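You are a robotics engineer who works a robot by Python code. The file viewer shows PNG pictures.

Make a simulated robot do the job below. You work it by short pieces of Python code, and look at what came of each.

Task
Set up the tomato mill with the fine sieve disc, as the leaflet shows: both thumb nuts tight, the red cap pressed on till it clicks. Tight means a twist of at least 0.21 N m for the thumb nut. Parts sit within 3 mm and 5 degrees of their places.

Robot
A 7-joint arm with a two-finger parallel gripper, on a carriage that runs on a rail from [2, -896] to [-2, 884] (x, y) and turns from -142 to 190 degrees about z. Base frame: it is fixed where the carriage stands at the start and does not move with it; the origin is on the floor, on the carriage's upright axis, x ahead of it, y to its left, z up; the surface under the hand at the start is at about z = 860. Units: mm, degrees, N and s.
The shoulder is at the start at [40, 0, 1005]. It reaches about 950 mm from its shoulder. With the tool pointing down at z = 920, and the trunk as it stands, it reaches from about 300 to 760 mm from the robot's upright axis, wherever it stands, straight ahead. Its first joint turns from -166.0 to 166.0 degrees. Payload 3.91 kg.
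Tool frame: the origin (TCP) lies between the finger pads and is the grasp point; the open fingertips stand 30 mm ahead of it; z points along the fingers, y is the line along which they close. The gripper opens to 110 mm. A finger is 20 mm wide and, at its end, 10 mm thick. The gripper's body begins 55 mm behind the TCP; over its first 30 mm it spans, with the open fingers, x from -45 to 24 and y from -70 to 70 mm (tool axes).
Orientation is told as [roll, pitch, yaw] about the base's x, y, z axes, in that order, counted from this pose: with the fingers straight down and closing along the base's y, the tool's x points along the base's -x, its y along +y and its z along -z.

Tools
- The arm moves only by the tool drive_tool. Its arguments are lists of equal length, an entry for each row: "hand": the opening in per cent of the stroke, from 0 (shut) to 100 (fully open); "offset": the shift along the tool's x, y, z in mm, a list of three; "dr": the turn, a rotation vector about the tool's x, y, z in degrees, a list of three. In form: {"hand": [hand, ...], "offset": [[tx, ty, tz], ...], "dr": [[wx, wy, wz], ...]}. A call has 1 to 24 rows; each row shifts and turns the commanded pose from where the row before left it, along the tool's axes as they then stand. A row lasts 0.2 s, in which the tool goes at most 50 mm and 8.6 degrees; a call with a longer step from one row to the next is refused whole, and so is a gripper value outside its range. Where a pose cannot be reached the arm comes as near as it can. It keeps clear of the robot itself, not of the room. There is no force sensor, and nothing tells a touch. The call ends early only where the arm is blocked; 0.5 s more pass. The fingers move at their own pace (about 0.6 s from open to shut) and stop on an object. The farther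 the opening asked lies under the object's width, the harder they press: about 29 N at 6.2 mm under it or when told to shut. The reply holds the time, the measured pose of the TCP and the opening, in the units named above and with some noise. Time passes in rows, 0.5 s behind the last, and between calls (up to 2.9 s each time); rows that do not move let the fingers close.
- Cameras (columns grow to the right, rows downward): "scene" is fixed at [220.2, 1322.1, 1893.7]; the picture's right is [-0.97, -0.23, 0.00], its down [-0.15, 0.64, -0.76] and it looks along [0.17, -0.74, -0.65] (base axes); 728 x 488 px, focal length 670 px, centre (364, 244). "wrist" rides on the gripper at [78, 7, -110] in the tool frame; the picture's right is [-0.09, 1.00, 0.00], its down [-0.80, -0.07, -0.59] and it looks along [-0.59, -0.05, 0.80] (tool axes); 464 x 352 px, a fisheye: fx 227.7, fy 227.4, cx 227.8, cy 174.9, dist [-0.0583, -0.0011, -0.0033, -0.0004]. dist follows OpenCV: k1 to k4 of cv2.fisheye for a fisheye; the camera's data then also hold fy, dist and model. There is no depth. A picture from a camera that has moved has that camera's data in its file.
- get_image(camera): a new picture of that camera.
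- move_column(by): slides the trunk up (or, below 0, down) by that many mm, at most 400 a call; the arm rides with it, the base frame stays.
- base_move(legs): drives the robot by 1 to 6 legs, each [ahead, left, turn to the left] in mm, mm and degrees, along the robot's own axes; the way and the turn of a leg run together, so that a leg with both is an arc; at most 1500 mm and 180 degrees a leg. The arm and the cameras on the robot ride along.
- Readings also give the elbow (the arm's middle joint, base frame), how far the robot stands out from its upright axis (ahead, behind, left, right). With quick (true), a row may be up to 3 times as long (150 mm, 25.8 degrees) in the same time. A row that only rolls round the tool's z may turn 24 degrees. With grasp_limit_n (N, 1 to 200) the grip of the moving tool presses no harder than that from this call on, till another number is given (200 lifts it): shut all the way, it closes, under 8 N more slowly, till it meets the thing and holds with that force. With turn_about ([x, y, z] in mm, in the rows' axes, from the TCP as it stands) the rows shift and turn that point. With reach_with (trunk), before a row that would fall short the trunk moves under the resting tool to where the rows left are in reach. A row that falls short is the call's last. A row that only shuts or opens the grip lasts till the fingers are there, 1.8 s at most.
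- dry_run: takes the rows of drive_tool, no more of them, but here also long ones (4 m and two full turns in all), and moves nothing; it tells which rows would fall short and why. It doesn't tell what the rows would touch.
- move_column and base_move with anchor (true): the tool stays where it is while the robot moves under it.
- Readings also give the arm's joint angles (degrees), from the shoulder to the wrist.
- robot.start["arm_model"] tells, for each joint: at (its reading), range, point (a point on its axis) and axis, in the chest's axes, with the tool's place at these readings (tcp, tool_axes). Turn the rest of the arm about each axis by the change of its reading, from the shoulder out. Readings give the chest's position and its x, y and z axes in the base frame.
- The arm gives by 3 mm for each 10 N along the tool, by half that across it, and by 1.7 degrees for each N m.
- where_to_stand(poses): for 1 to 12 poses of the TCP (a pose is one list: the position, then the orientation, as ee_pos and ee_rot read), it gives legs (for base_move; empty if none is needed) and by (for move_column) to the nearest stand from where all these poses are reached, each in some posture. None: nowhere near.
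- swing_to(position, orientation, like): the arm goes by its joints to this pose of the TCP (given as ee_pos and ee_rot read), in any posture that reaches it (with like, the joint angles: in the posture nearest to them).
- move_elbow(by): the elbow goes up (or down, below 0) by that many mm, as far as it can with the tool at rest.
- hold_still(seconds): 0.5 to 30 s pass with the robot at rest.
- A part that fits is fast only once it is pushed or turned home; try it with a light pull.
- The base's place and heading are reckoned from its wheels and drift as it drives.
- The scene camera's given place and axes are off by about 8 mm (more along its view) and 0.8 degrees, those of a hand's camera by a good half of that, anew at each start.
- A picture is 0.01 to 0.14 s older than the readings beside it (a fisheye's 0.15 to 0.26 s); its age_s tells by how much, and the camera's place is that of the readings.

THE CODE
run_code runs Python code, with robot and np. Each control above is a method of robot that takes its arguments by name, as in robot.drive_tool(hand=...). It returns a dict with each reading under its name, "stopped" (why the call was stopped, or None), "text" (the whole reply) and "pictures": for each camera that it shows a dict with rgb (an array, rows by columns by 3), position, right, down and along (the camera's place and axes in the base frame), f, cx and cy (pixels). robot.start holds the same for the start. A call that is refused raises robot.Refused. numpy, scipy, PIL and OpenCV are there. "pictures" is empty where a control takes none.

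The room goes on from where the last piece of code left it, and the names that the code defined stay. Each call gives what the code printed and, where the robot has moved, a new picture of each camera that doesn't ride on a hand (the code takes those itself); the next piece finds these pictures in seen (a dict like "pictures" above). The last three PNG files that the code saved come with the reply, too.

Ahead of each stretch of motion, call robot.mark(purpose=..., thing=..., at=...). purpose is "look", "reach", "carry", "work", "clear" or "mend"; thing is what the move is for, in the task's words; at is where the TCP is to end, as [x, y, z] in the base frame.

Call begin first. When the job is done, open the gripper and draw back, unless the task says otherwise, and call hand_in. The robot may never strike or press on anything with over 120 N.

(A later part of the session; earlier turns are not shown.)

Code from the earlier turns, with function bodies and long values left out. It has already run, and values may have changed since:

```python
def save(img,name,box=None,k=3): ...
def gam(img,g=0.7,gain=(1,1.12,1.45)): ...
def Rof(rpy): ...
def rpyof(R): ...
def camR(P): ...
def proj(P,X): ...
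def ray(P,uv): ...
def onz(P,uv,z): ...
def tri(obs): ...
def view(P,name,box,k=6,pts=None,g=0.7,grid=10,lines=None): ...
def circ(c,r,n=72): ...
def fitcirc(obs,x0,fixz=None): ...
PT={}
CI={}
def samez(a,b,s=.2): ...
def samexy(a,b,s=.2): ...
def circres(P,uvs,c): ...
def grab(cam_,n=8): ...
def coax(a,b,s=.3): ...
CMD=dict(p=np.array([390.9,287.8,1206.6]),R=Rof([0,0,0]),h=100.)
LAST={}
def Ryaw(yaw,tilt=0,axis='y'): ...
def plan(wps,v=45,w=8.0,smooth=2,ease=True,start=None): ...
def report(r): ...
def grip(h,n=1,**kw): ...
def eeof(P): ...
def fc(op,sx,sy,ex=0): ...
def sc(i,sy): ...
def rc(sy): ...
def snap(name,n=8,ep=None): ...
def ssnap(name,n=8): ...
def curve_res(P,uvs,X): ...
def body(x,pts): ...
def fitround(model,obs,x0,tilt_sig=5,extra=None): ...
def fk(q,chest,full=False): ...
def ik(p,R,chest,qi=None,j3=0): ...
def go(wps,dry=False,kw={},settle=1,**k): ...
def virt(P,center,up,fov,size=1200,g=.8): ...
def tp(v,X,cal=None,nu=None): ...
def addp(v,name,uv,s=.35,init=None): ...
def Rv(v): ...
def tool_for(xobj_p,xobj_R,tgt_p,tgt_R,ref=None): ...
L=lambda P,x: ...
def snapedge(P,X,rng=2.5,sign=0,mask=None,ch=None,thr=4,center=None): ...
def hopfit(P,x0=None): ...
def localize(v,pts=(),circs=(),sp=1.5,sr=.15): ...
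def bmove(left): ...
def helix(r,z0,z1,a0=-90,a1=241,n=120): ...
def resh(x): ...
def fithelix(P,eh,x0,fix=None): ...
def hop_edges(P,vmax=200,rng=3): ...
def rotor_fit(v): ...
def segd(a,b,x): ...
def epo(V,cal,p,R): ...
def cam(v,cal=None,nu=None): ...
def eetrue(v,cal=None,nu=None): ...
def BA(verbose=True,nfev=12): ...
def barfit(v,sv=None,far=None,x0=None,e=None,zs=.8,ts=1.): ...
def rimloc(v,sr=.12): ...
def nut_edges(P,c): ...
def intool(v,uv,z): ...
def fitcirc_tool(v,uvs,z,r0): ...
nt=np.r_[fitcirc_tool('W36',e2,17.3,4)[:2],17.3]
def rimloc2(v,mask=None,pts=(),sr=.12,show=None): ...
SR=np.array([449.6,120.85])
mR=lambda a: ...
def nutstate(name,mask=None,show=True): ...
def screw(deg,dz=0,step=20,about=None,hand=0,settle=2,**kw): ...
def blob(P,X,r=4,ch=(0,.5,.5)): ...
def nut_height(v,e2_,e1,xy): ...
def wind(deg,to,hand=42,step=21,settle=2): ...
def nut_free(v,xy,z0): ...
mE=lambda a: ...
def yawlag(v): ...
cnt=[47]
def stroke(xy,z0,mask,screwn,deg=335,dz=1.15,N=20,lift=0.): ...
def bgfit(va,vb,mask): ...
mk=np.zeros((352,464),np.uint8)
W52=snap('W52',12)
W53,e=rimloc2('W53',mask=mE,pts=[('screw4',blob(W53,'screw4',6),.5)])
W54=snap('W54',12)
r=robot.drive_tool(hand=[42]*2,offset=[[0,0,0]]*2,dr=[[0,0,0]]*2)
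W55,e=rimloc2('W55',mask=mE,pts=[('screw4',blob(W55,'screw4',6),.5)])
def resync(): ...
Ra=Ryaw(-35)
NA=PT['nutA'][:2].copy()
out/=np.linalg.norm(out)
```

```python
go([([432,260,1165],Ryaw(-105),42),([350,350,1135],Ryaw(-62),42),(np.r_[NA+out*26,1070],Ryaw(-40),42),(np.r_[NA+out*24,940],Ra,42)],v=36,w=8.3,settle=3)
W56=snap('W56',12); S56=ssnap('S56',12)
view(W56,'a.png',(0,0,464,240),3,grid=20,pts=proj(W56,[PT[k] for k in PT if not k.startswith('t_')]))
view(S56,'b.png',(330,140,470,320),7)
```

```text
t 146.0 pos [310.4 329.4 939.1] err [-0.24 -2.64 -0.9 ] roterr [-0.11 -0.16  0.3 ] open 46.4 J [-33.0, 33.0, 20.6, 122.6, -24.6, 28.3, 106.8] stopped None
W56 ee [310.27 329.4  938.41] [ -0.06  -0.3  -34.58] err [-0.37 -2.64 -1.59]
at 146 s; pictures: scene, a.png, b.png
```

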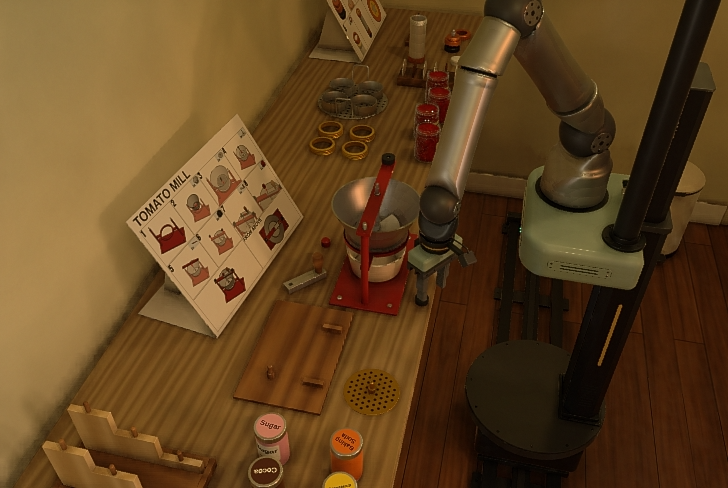

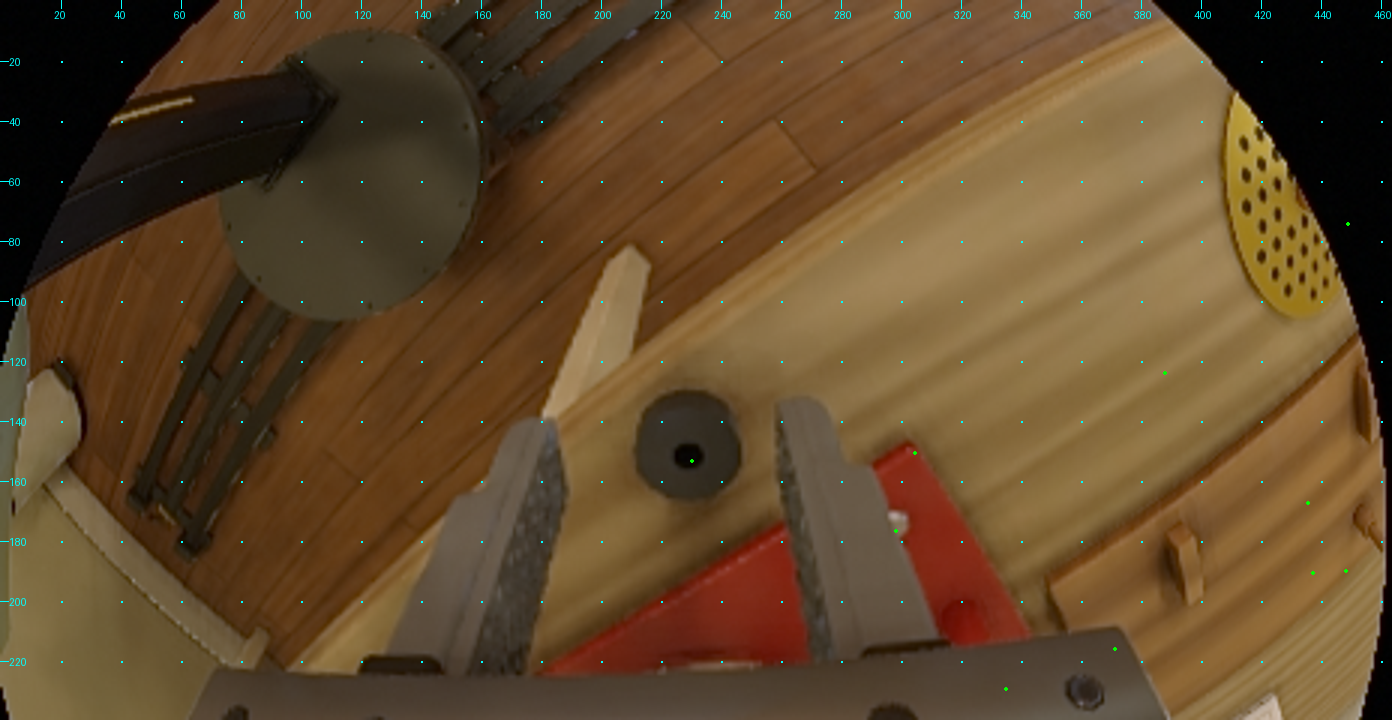

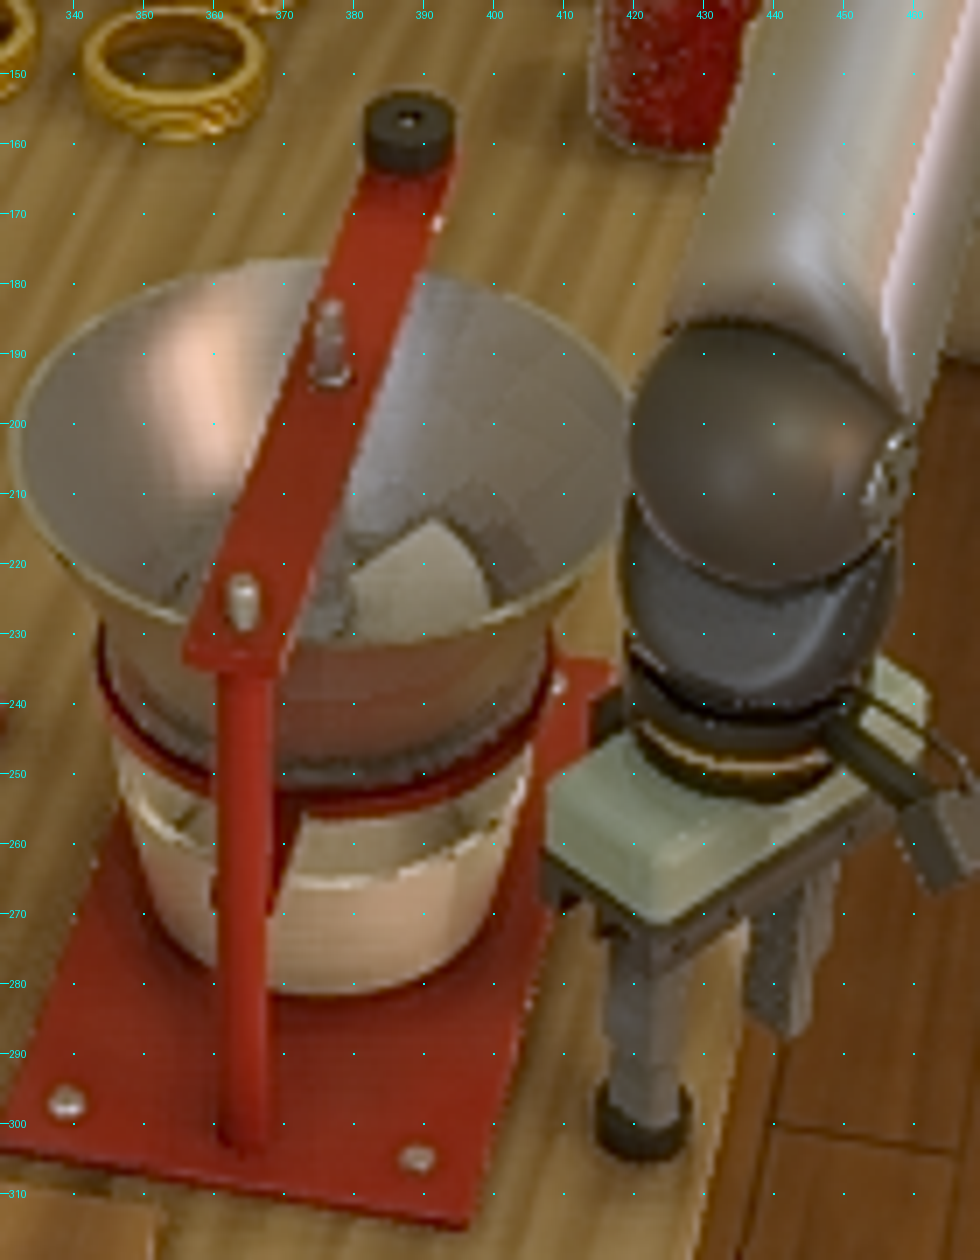

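```python
P=cam('W56')
view(P,'a.png',(0,0,464,352),2,g=.6,grid=50)
view(P,'b.png',(190,115,270,195),10,g=.6,pts=proj(P,circ(PT['nutA'],14.9,30)))
print(nt, cnt)
print([k for k in PT]); print({k:np.round(v,1) for k,v in CI.items()})
```

```text
[-1.21 -0.11 17.3 ] [51]
['nutA', 'nutB', 'screw1', 'screw2', 'corner1', 'corner3', 'barh1', 'barh2', 'barh3', 'crankh', 'knobtop', 'studLtip', 'studRtip', 'studLbase', 'studRbase', 'disctip', 'gdisctip', 'rotortip', 'captop', 'bladec', 'crankc1', 'crankc2', 'boardc', 't_f', 't_s', 't_s2', 't_r', 'screw4', 'screw3', 'corner4', 'bladel', 'rotsh', 'pin', 'rtip2', 'crankc3', 'crankc4']
{'hrim': array([492.8, -62.2, 952.1,  94.2]), 'ring': array([449.2, 235.8, 967.1,  72.9]), 'disc': array([384.1, 450.5, 862.3,  53.5]), 'hjun': array([492.8, -62.1, 876.6,  54.5]), 'hfl': array([492.8, -62.1, 871.6,  67.1]), 'hlip': array([492.8, -62.2, 861.6,  46.9]), 'ringi': array([449.1, 235.8, 967.1,  60.7]), 'hub': array([384.1, 450.5, 871.8,   6.8]), 'nutAt': array([330.4, 318.3, 876.6,  14.6]), 'shL': array([ 448.8,  350.6, 1065.2,    7.8]), 'tipL': array([ 448.9,  350.6, 1086.1,    3. ]), 'h2in': array([ 449.6,  235.2, 1048.6,   92.2]), 'h2jun': array([449.7, 235.3, 973.2,  54.5]), 'h2rim': array([ 449.7,  235.1, 1048.7,   94.3]), 'nutBt': array([589.2,  93.2, 876.7,  14.9]), 'capt': array([581.6, 182.2, 876.6,   7.1]), 'caps': array([581.6, 182.2, 872.2,  11.1]), 'capb': array([581.6, 182.2, 859. ,  11.1])}
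at 146 s; pictures: a.png, b.png
```

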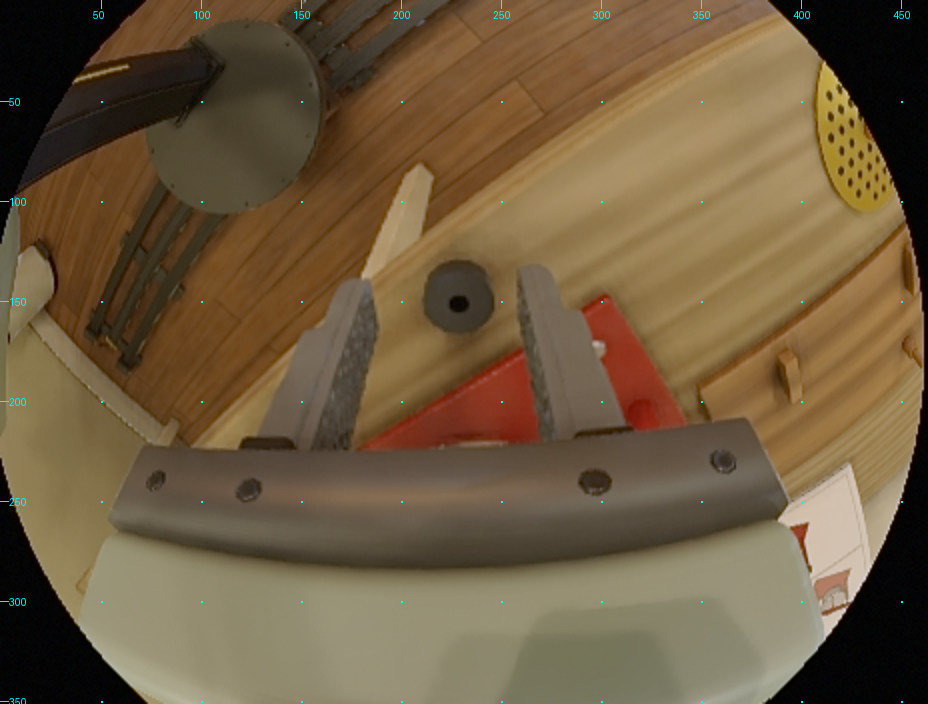

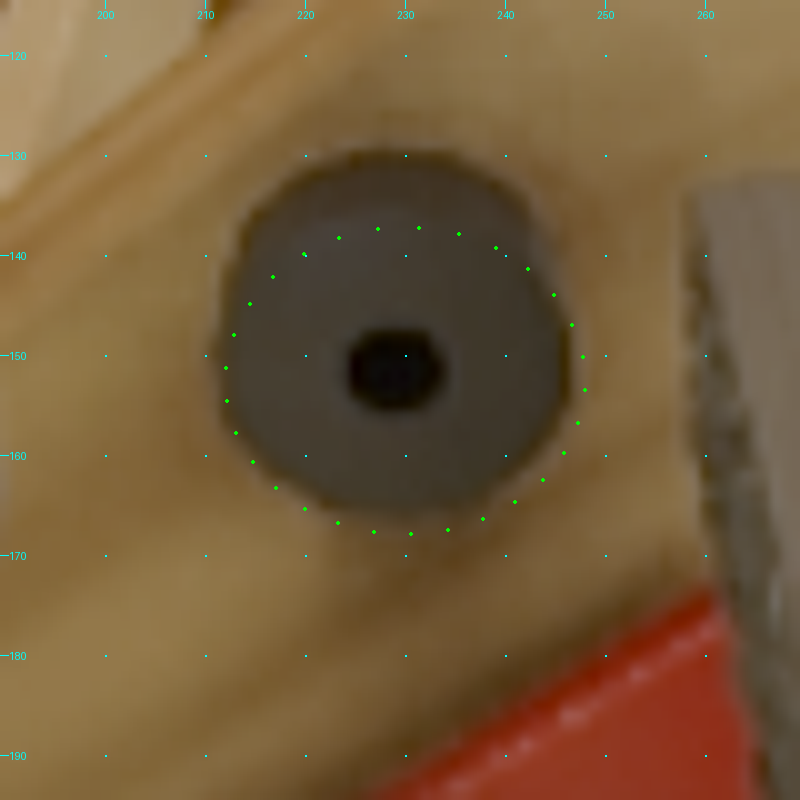

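```python
for n in ['corner1','corner3','corner4','screw1','screw2','screw3','screw4','gdisctip']: print(n,PT[n],proj(P,PT[n]))
P=localize('W56',pts=[('nutA',(228.8,151.3),.3)])
p,R=eetrue('W56'); print(p,R, rpyof(R))
print('nut in tool',R.T@(PT['nutA']-p))
Rg=CMD['R']; print(Rg)
# clearance of hand to hopper rim at the grasp
view(P,'a.png',(260,130,360,230),8,g=.6,pts=proj(P,np.array([PT[n] for n in ['corner1','corner3','corner4','screw1','screw2','screw3','screw4']])))
```

```text
corner1 [375.02 369.35 866.67] [[304.5  150.62]]
corner3 [375.74 102.95 866.65] [[136.51 251.7 ]]
corner4 [523.84 101.98 866.69] [[204.81 289.2 ]]
screw1 [394.11 350.41 870.25] [[298.05 176.52]]
screw2 [503.97 350.93 870.26] [[334.94 229.04]]
screw3 [394.21 121.34 870.24] [[152.35 256.39]]
screw4 [504.13 121.1  870.24] [[204.59 284.85]]
gdisctip [383.96 570.   889.65] [[448.8   74.17]]
W56 nu [ 1.73 -0.14  0.61 -0.   -0.01  0.  ] +- [0.75 0.63 1.51] rms 0.44 ee [311.08 328.78 938.96] ee-cmd [ 0.44 -3.26 -1.04]
[311.08 328.78 938.96] [[-0.82  0.57  0.  ]
 [ 0.57  0.82 -0.  ]
 [-0.01 -0.   -1.  ]] [ -0.05  -0.31 -34.5 ]
nut in tool [-21.45   2.34  62.37]
[[-0.82  0.57  0.  ]
 [ 0.57  0.82  0.  ]
 [ 0.    0.   -1.  ]]
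at 146 s; pictures: a.png
```

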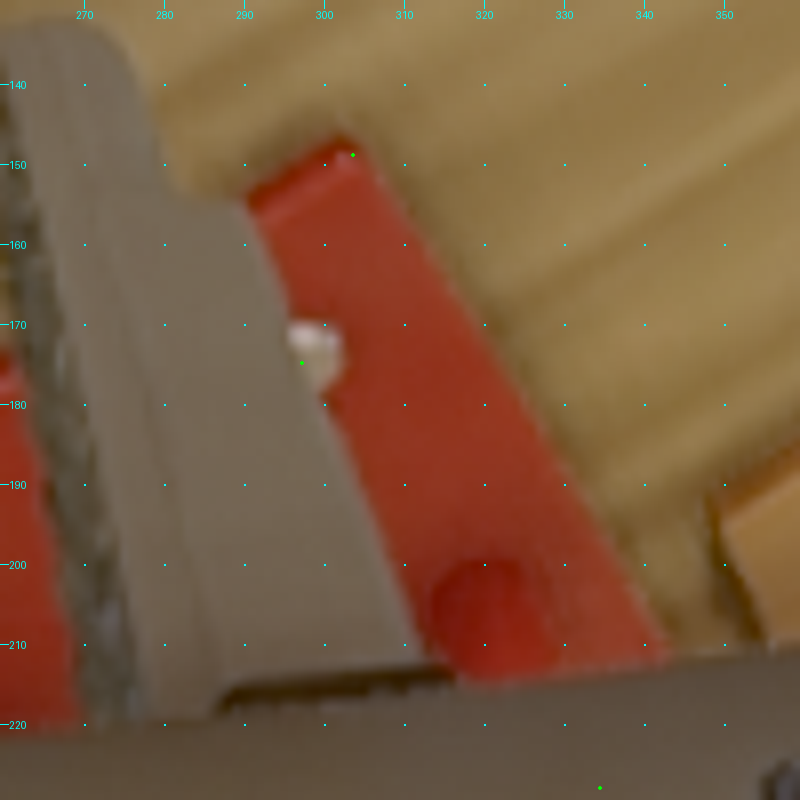

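```python
S=cam('S56')
u=proj(S,[[330,318,960]])[0]; print(u)
p,R=eetrue('W56')
lines=[proj(S,circ(p+[0,0,h],45,40)) for h in (85,110,155,200)]
lines.append(proj(S,circ(CI['h2rim'],95.7,60)))
view(S,'a.png',(int(u[0])-100,int(u[1])-140,int(u[0])+80,int(u[1])+60),5,g=.7,grid=20,lines=lines)
view(S,'b.png',(int(u[0])-100,int(u[1])-140,int(u[0])+80,int(u[1])+60),5,g=.7,grid=20)
```

```text
[424.08 268.63]
at 146 s; pictures: a.png, b.png
```

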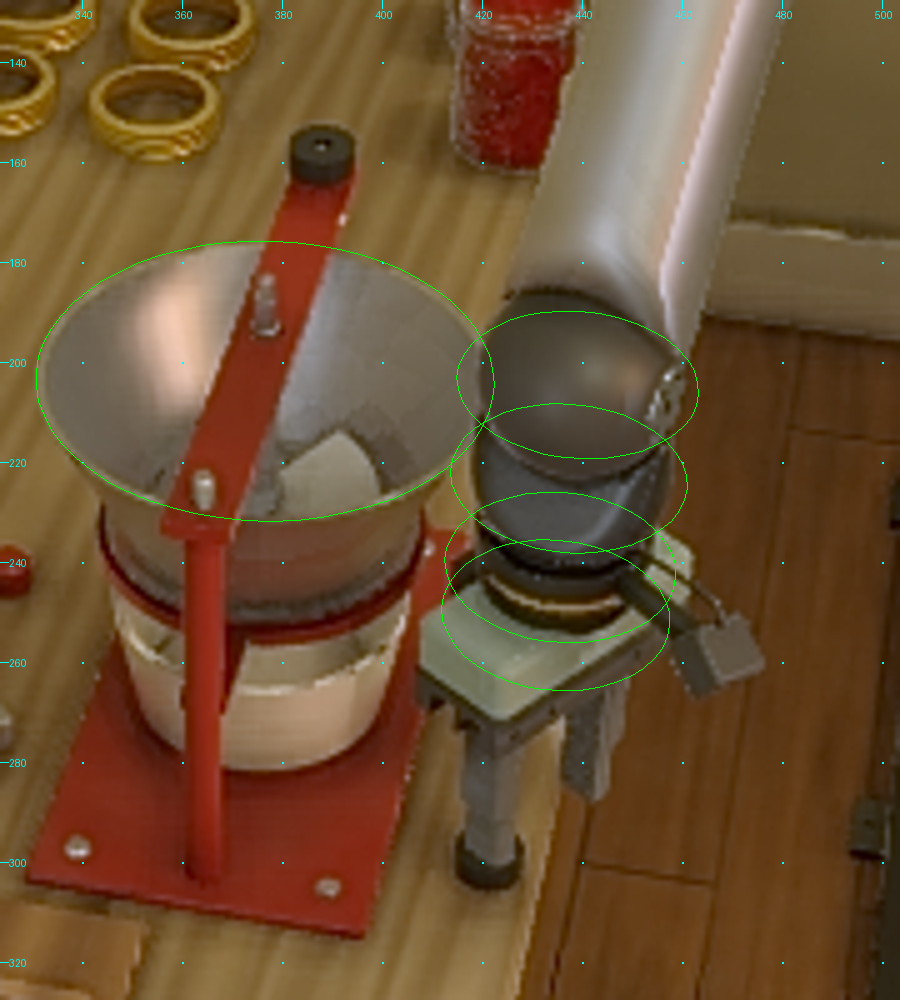

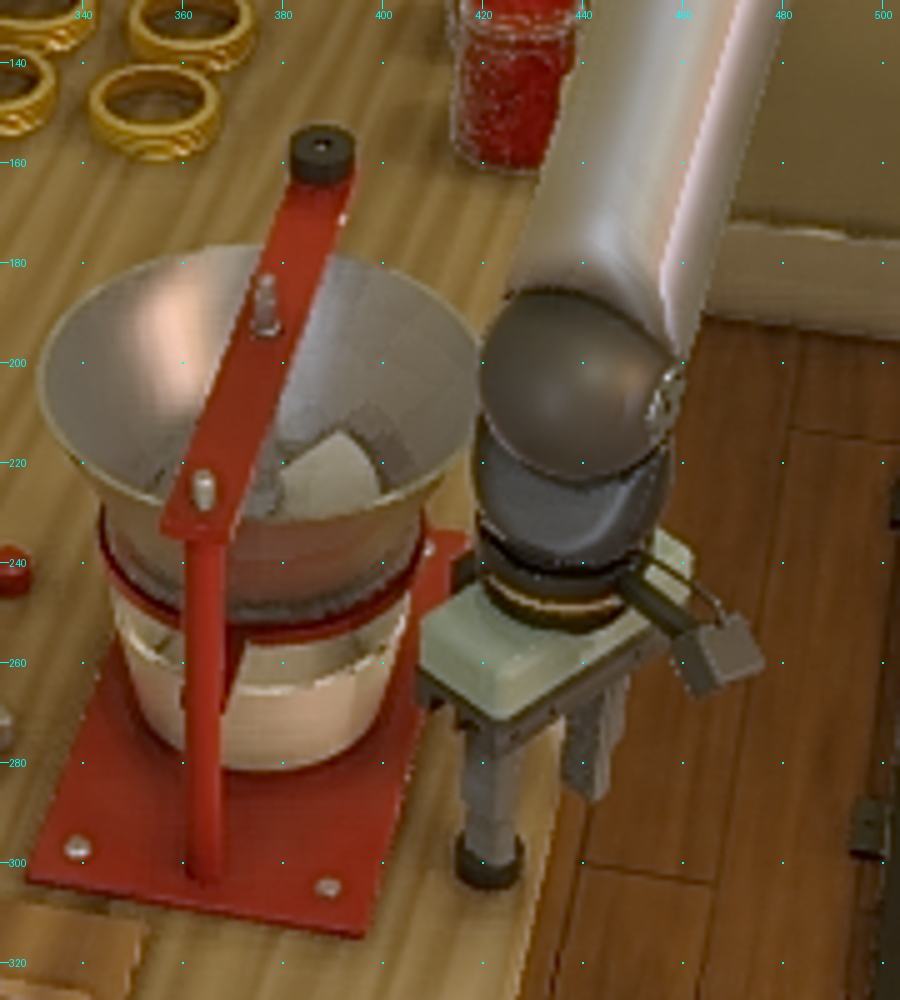

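```python
robot.mark(purpose='reach',thing='second thumb nut',at=[330,318,894])
Ra=CMD['R'].copy()
go([([326.5,323.5,912],Ra,42),([329.4,321.3,895.0],Ra,42)],v=16,settle=3)
P=snap('W57',10); S=ssnap('S57')
view(P,'a.png',(160,95,290,225),7,g=.6,pts=proj(P,circ(PT['nutA'],14.9,30)))
u=proj(S,[[330,318,960]])[0]
view(S,'b.png',(int(u[0])-100,int(u[1])-140,int(u[0])+80,int(u[1])+60),5,g=.7,grid=20)
```

```text
t 147.7 pos [328.9 315.7 894.7] err [-0.5 -5.6 -0.3] roterr [-0.11 -0.16  0.3 ] open 46.4 J [-33.7, 38.9, 16.2, 121.5, -27.5, 23.0, 106.5] stopped None
W57 ee [330.04 316.67 894.7 ] [  0.   -0.3 -34.7] err [ 0.64 -4.63 -0.3 ]
at 148 s; pictures: scene, a.png, b.png
```

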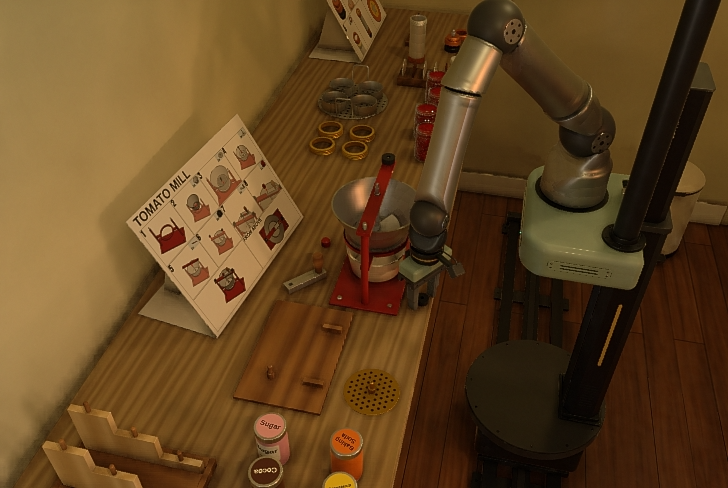

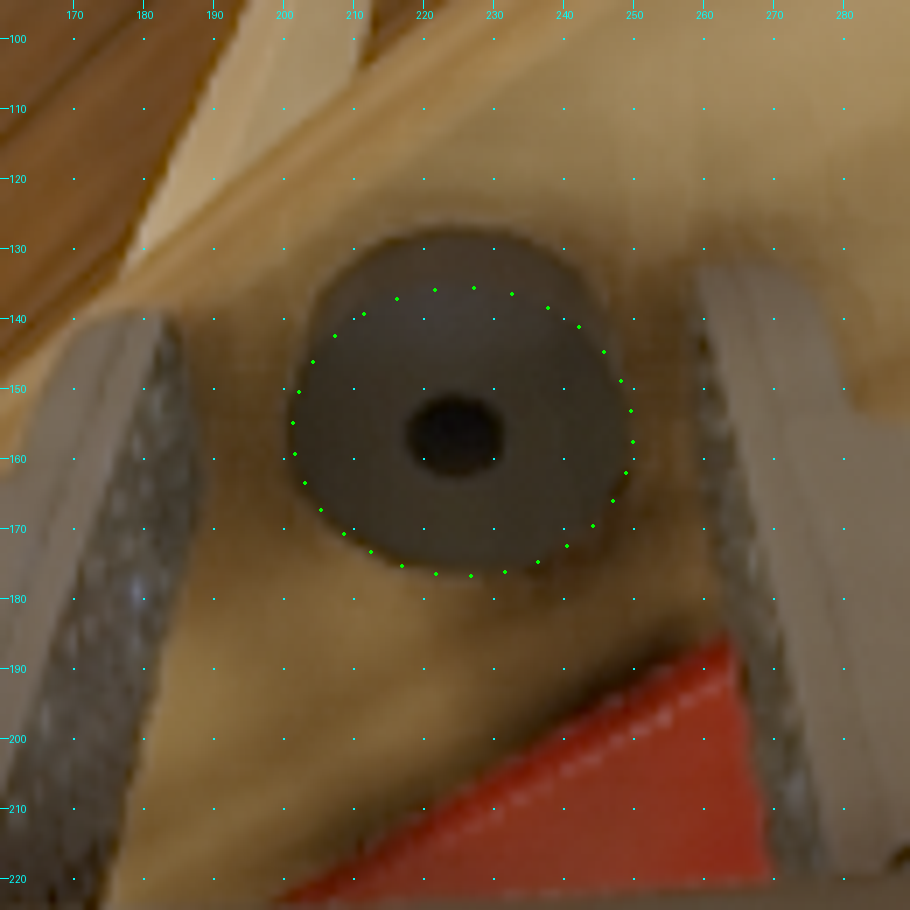

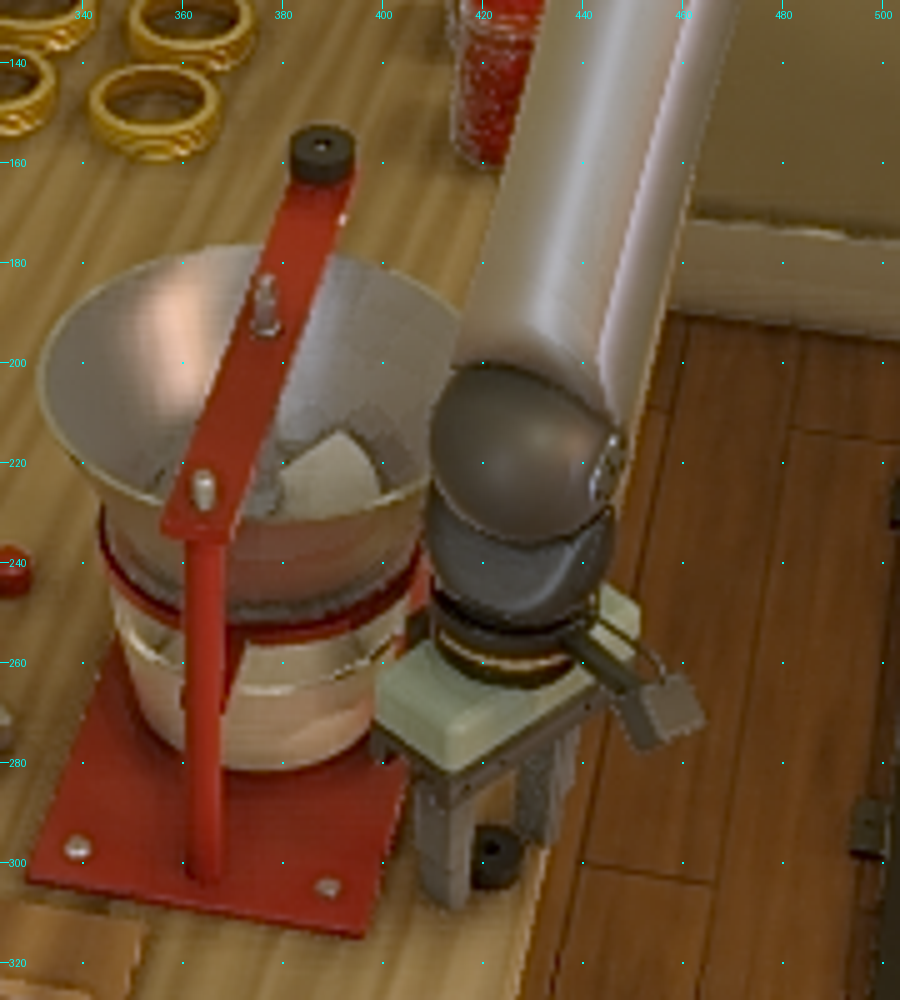

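```python
P=localize('W57',pts=[('nutA',(224.6,156.9),.3)])
p,R=eetrue('W57'); print('nut in tool',R.T@(PT['nutA']-p))
print(intool('W57',(224.6,156.9),18.0))
```

```text
W57 nu [ 0.57  0.32  0.12  0.   -0.   -0.  ] +- [0.63 0.57 1.3 ] rms 0.16 ee [329.7  316.54 894.75] ee-cmd [ 0.3  -4.76 -0.25]
nut in tool [ 0.59  1.83 18.05]
[ 0.62  1.82 18.  ]
at 148 s; pictures: none, as the robot has not moved
```

```python
d=CMD['R']@np.array([0.3,1.4,0.4])
r=robot.drive_tool(hand=[42,0,0,0],offset=[[0.3,1.4,0.4],[0,0,0],[0,0,0],[0,0,0]],dr=[[0,0,0]]*4,grasp_limit_n=200); CMD['p']=CMD['p']+d; CMD['h']=0; report(r)
P=snap('W58',6)
view(P,'a.png',(160,95,290,225),7,g=.6)
if 26<r['opening']<31:
    robot.mark(purpose='carry',thing='second thumb nut',at=[449,351,1113])
    go([([325,327,915],Ra,0),([311,335,965],Ra,0),([311,335,1030],Ra,0),([335,340,1140],Ryaw(90),0),([448,354,1136],Ryaw(215),0)],v=40,w=8.3,settle=3)
    P=snap('W59',10); S=ssnap('S59')
    view(P,'b.png',(0,0,464,352),2,g=.6,grid=50)
```

```text
t 148.8 pos [330.8 317.1 892.2] err [ 0.84 -5.52 -2.4 ] roterr [-0.23 -0.33  0.7 ] open 28.7 J [-33.8, 39.3, 16.2, 121.2, -27.7, 23.0, 106.2] stopped None
W58 ee [330.62 317.95 891.98] [ -0.12  -0.27 -34.28] err [ 0.66 -4.67 -2.62]
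t 157.0 pos [ 448.1  351.8 1133.8] err [ 0.1 -2.2 -2.2] roterr [-0.25 -0.17  0.3 ] open 28.7 J [6.3, 52.3, 80.0, 91.8, -52.3, 81.2, -136.7] stopped None
W59 ee [ 447.48  352.75 1132.79] [   0.18   -0.01 -144.63] err [-0.52 -1.25 -3.21]
at 157 s; pictures: scene, a.png, b.png
```

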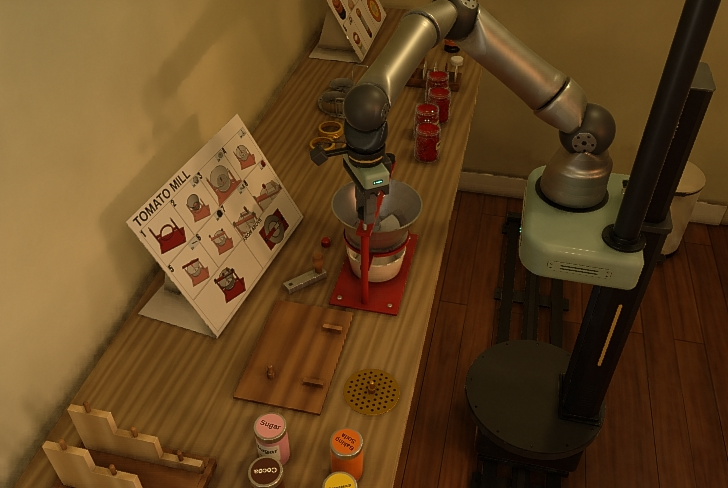

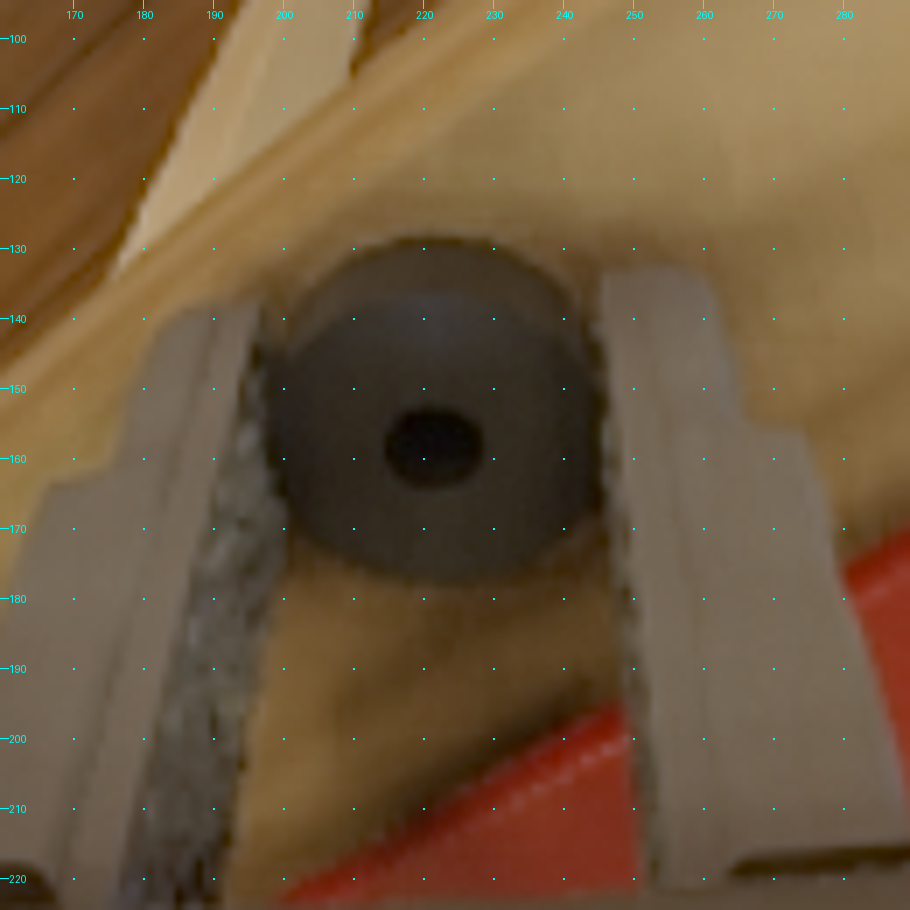

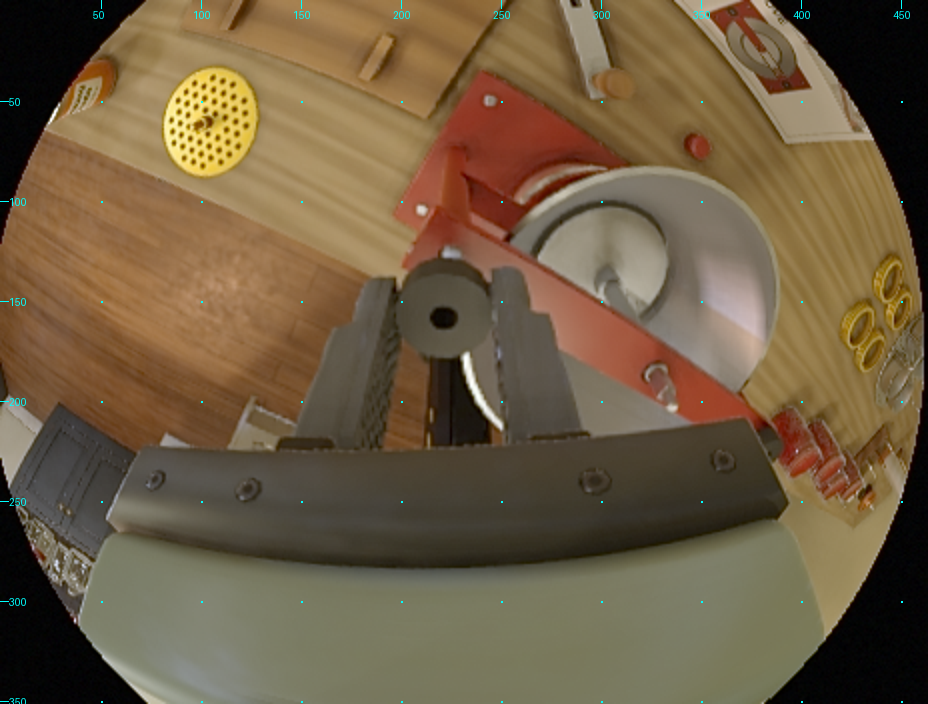

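```python
P=cam('W59')
mask=lambda a:a[0]>285 or a[1]<130
b1=blob(P,'screw1',5); b2=blob(P,'screw2',5); print(b1,b2,proj(P,np.array([PT['screw1'],PT['screw2']])))
P,e=rimloc2('W59',mask=mask,pts=[('screw1',b1,.5),('screw2',b2,.5)])
p,R=eetrue('W59')
for z in (15.3,16,17.3):
    e1,e2=nut_edges(P,p+R@[1,0,z]); print(z,fitcirc_tool('W59',e2,z,4),fitcirc_tool('W59',e1[e1[:,1]>160],z,15))
e1,e2=nut_edges(P,p+R@[1.2,0,15.3])
view(P,'a.png',(180,90,280,190),9,g=.6,pts=np.vstack([e1,e2,proj(P,circ([448.9,350.6,1073.1],4,16))]))
view(P,'b.png',(180,30,420,230),4,g=.6,pts=np.vstack([e,proj(P,np.array([PT['screw1'],PT['screw2'],PT['rtip2'],PT['captop']]))]))
Pg=localize('W58',pts=[('corner1',proj(cam('W57'),PT['corner1'])[0]+0,1e3)]);
```

```text
[210.32 104.47] [243.91  49.79] [[211.31 104.42]
 [245.65  49.59]]
W59 nu [ 0.51 -1.11  0.07 -0.06 -0.08 -0.03] +- [0.38 0.45 0.69] rms 1.22 ee [ 447.04  351.34 1132.79] ee-cmd [-0.96 -2.66 -3.21]
W59 nu [ 0.5  -0.93  0.3  -0.09 -0.07 -0.04] +- [0.38 0.44 0.7 ] rms 0.39 ee [ 447.03  351.52 1133.02] ee-cmd [-0.97 -2.48 -2.98]
15.3 [1.17 0.04 4.2 ] [ 0.92 -0.09 14.71]
16 [ 0.74 -0.03  4.22] [-0.04 -0.12 14.31]
17.3 [-0.06 -0.15  4.28] [-1.42 -0.25 13.9 ]
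W58 nu [ 0. -0.  0.  0. -0. -0.] +- [1.5 1.5 1.5] rms 0.0 ee [329.72 317.5  891.91] ee-cmd [-0.24 -5.12 -2.69]
at 157 s; pictures: a.png, b.png
```

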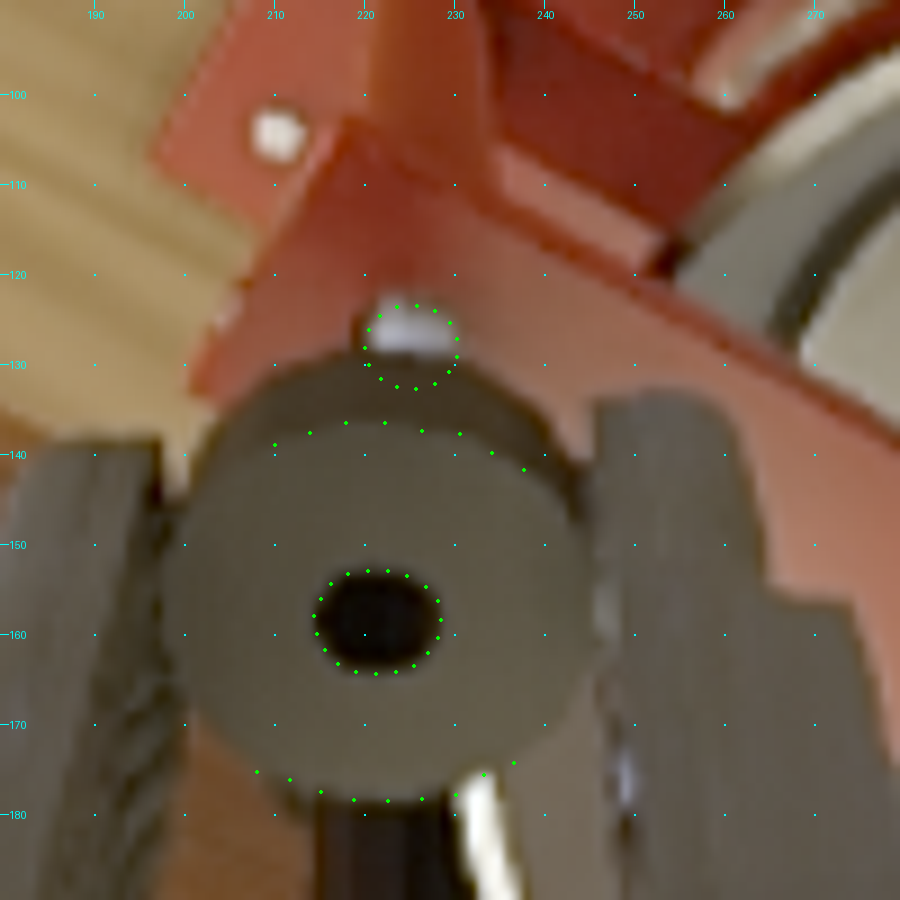

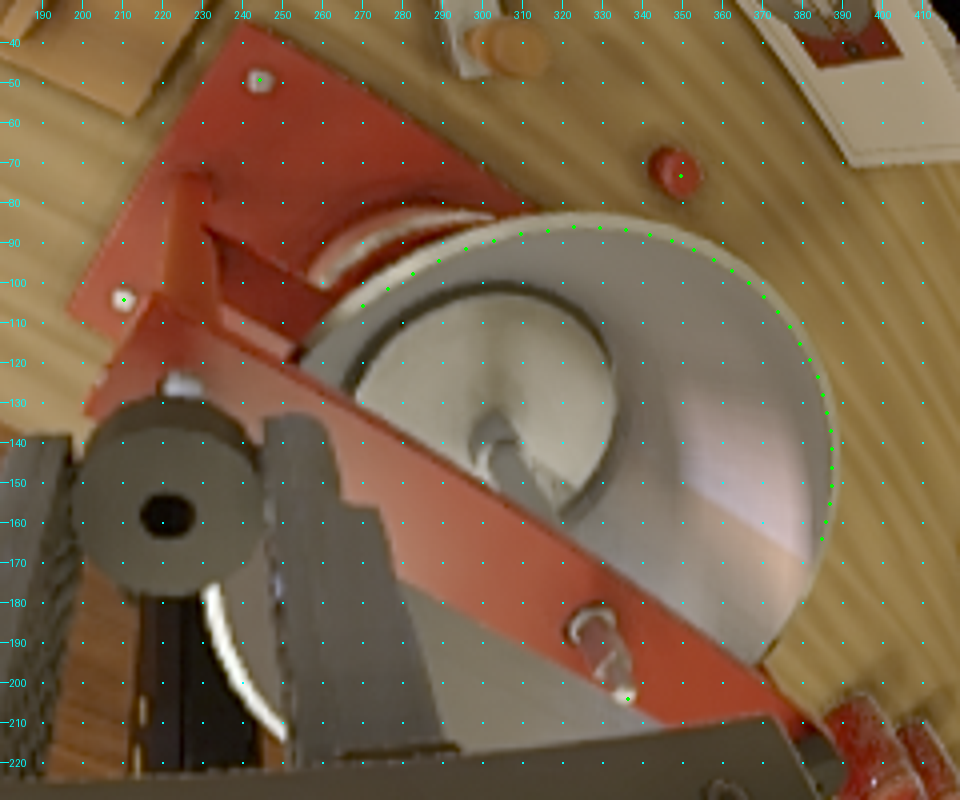

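```python
nt=np.array([1.3,0.05,15.1])
p,R=eetrue('W59'); err=p-CMD['p']; print(err)
Rn=Ryaw(243); stud=np.array([448.9,350.6])
tgt=np.r_[stud,1089.5+17]-Rn@nt
go([(tgt-err,Rn,0)],v=5,w=8.3,settle=3)
P=snap('W60',10)
b1=blob(P,'screw1',5); b2=blob(P,'screw2',5); print(b1,b2,proj(P,np.array([PT['screw1'],PT['screw2']])))
view(P,'b.png',(0,0,464,352),2,g=.6,grid=50)
```

```text
[-0.97 -2.48 -2.98]
t 158.7 pos [ 449.1  349.  1123.5] err [-0.14 -2.95 -1.08] roterr [-0.   -0.22  0.6 ] open 28.7 J [7.4, 56.2, 83.1, 92.9, -56.5, 82.8, -162.6] stopped None
W60 ee [ 449.14  349.57 1121.05] [   0.16   -0.05 -116.37] err [-0.1  -2.38 -3.53]
[195.95  95.93] [255.48  61.56] [[196.78  95.92]
 [256.78  61.56]]
at 159 s; pictures: scene, b.png
```

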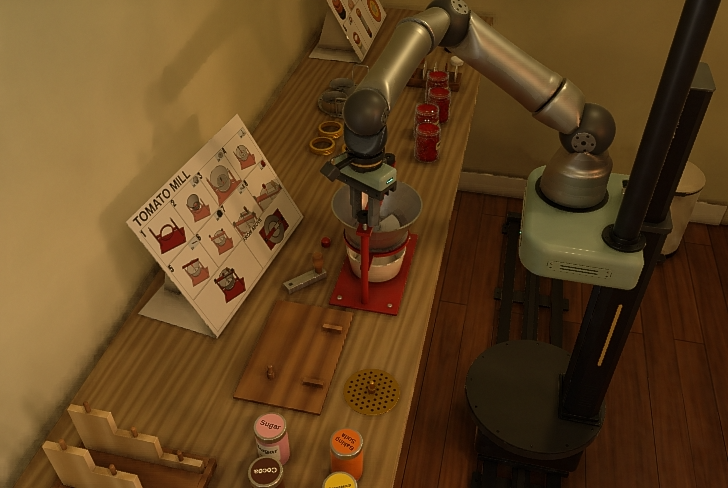

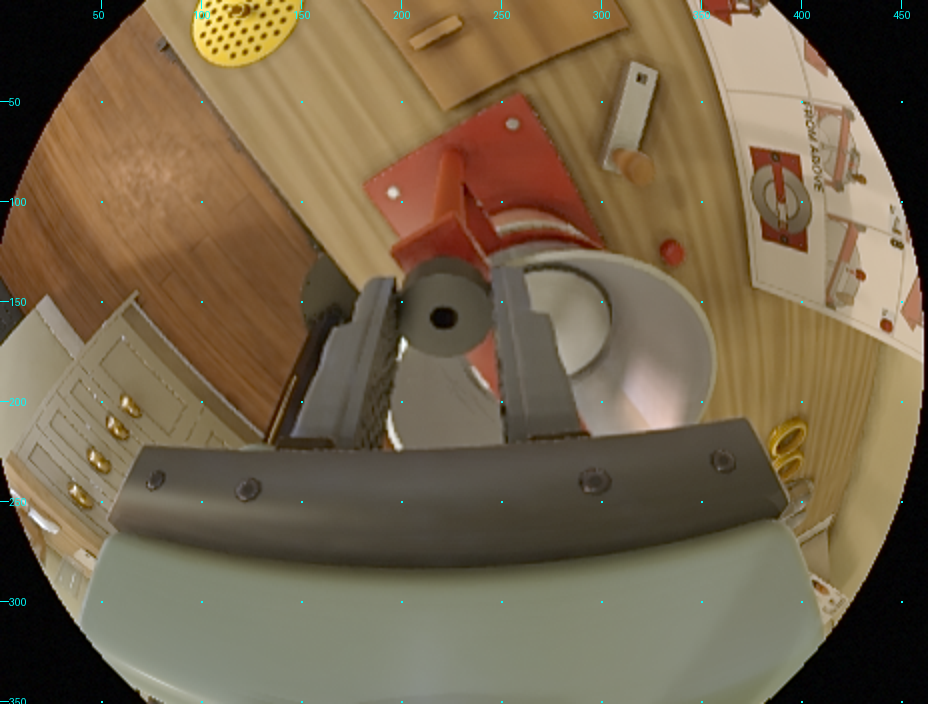

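```python
mask=lambda a:a[0]>272
P,e=rimloc2('W60',mask=mask,pts=[('screw1',b1,.5),('screw2',b2,.5)])
print('nut bottom',tp('W60',nt+[0,0,17]))
view(P,'b.png',(170,30,410,230),4,g=.6,pts=np.vstack([e,proj(P,np.array([PT['screw1'],PT['screw2'],PT['captop'],PT['crankh'],PT['knobtop']]))]))
```

```text
W60 nu [ 0.42 -0.58  1.16 -0.03 -0.14 -0.04] +- [0.46 0.64 0.7 ] rms 1.31 ee [ 448.61  348.7  1122.14] ee-cmd [-0.62 -3.25 -2.44]
W60 nu [ 0.51 -0.81  1.08 -0.01 -0.11 -0.04] +- [0.44 0.63 0.69] rms 0.49 ee [ 448.7   348.46 1122.06] ee-cmd [-0.54 -3.48 -2.52]
nut bottom [[ 449.45  349.54 1089.96]]
at 159 s; pictures: b.png
```

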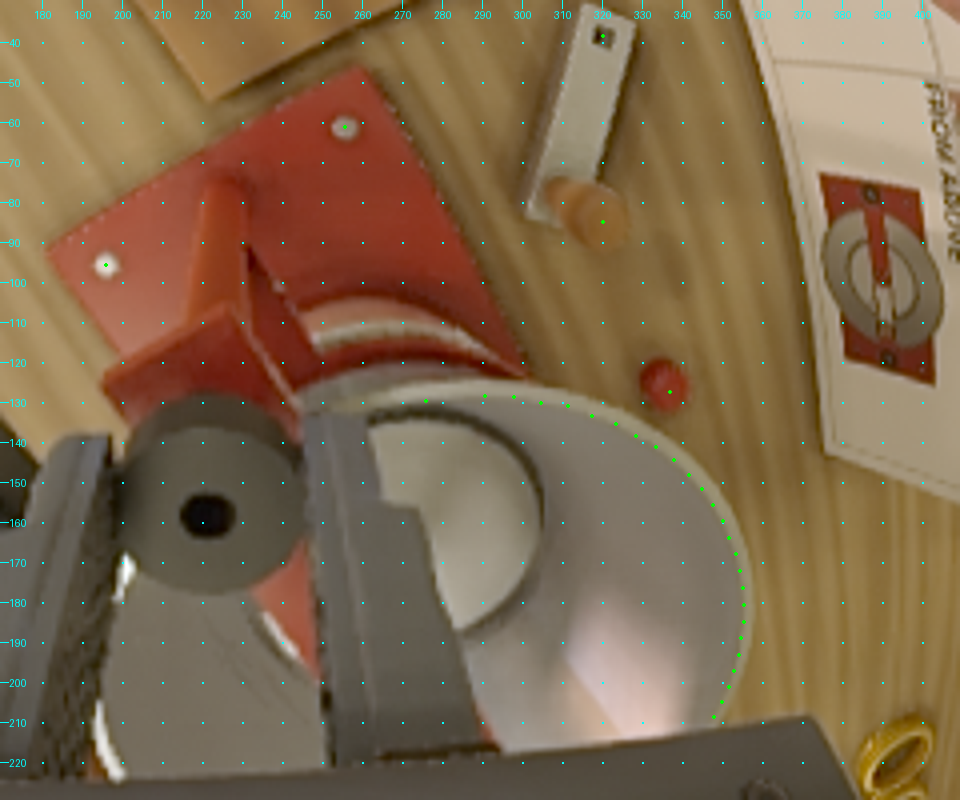

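```python
c0=CMD['p'].copy()
go([(c0+[-0.5,0.9,-2],CMD['R'],0),(c0+[-0.5,0.9,-12.0],CMD['R'],0)],v=2.5,smooth=0,settle=3)
P=snap('W61',10)
b1=blob(P,'screw1',5); b2=blob(P,'screw2',5)
P,e=rimloc2('W61',mask=mask,pts=[('screw1',b1,.5),('screw2',b2,.5)])
p,R=eetrue('W61'); e1,e2=nut_edges(P,p+R@nt); print('hole in tool',fitcirc_tool('W61',e2,nt[2],4))
print('nut bottom',tp('W61',nt+[0,0,17]))
view(P,'a.png',(170,105,275,205),8,g=.5,pts=e2)
```

```text
t 160.8 pos [ 449.   350.2 1110.6] err [ 0.26 -2.65 -1.98] roterr [-0.05 -0.31  0.5 ] open 28.7 J [7.2, 57.3, 82.9, 93.7, -57.8, 82.2, -161.7] stopped None
W61 ee [ 450.43  350.85 1110.72] [   0.32    0.03 -116.49] err [ 1.69 -2.   -1.85]
W61 nu [-1.02 -1.23 -0.11  0.01 -0.05 -0.05] +- [0.38 0.58 0.66] rms 0.43 ee [ 448.46  349.33 1110.55] ee-cmd [-0.27 -3.52 -2.03]
W61 nu [-1.02 -1.23 -0.11  0.01 -0.05 -0.05] +- [0.38 0.58 0.66] rms 0.43 ee [ 448.46  349.33 1110.55] ee-cmd [-0.27 -3.52 -2.03]
hole in tool [1.41 0.08 4.22]
nut bottom [[ 449.28  350.41 1078.45]]
at 161 s; pictures: scene, a.png
```

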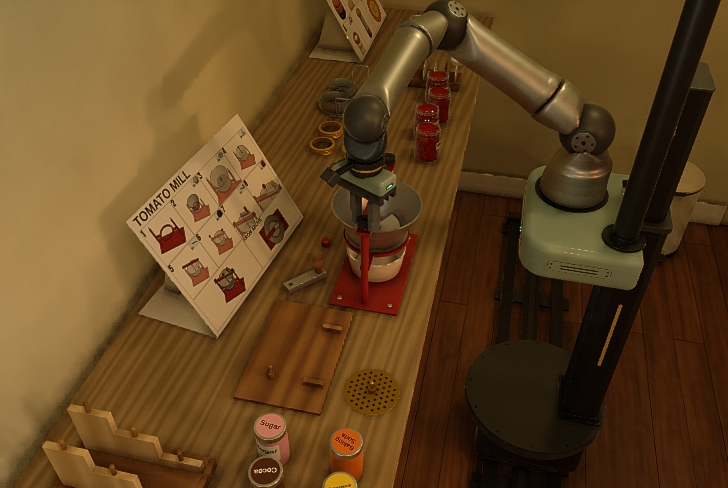

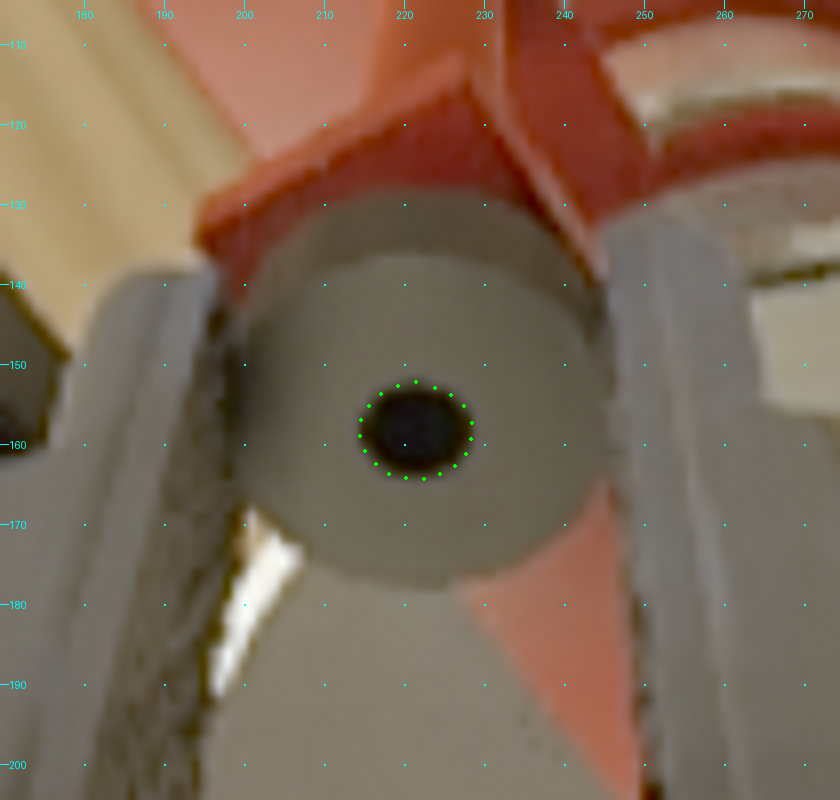

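```python
robot.mark(purpose='work',thing='second thumb nut',at=[449,351,1108])
screw(330,1.6,step=19,about=nt)
snap('W62',8)
grip(42,1)
P=snap('W63',10)
mask2=lambda a:a[0]>290 or a[1]<128
b1=blob(P,'screw1',5); b2=blob(P,'screw2',5)
P,e=rimloc2('W63',mask=mask2,pts=[('screw1',b1,.5),('screw2',b2,.5)])
ea,eb_=nut_free('W63',stud,1094.5); print('lag',yawlag('W62'),yawlag('W63'))
view(P,'a.png',(170,105,275,205),6,g=.5,pts=np.vstack([ea,eb_]))
view(P,'b.png',(170,30,410,230),4,g=.6,pts=e)
```

```text
t 164.9 pos [ 449.4  348.7 1110. ] err [ 0.01 -3.98 -0.98] roterr [-0.2  -0.01  0.7 ] open 28.7 J [-29.7, 27.8, 14.5, 93.5, -7.9, 59.9, 132.5] stopped None
W62 ee [ 450.22  351.79 1109.99] [ -0.03  -0.21 -86.22] err [ 0.83 -0.89 -0.98]
t 165.5 pos [ 449.1  349.8 1108.8] err [-0.29 -2.88 -2.18] roterr [-0.2  -0.01  0.7 ] open 45.6 J [-29.7, 27.9, 14.5, 93.6, -7.9, 59.8, 132.6] stopped None
W63 ee [ 448.68  350.45 1108.86] [ -0.15  -0.18 -86.37] err [-0.71 -2.23 -2.12]
W63 nu [ 2.57  0.52  6.15  0.04 -0.    0.03] +- [0.56 0.85 1.93] rms 2.11 ee [ 450.31  350.68 1114.94] ee-cmd [ 0.92 -2.    3.96]
W63 nu [ 2.55  0.57  5.61  0.02 -0.    0.03] +- [0.56 0.82 1.98] rms 1.29 ee [ 450.28  350.72 1114.4 ] ee-cmd [ 0.9  -1.96  3.42]
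W63 with xy prior [1098.47    1.28    0.11] free [ 450.24  351.28 1099.3 ]
lag 0.7845579114599358 0.6274213666397424
at 166 s; pictures: scene, a.png, b.png
```

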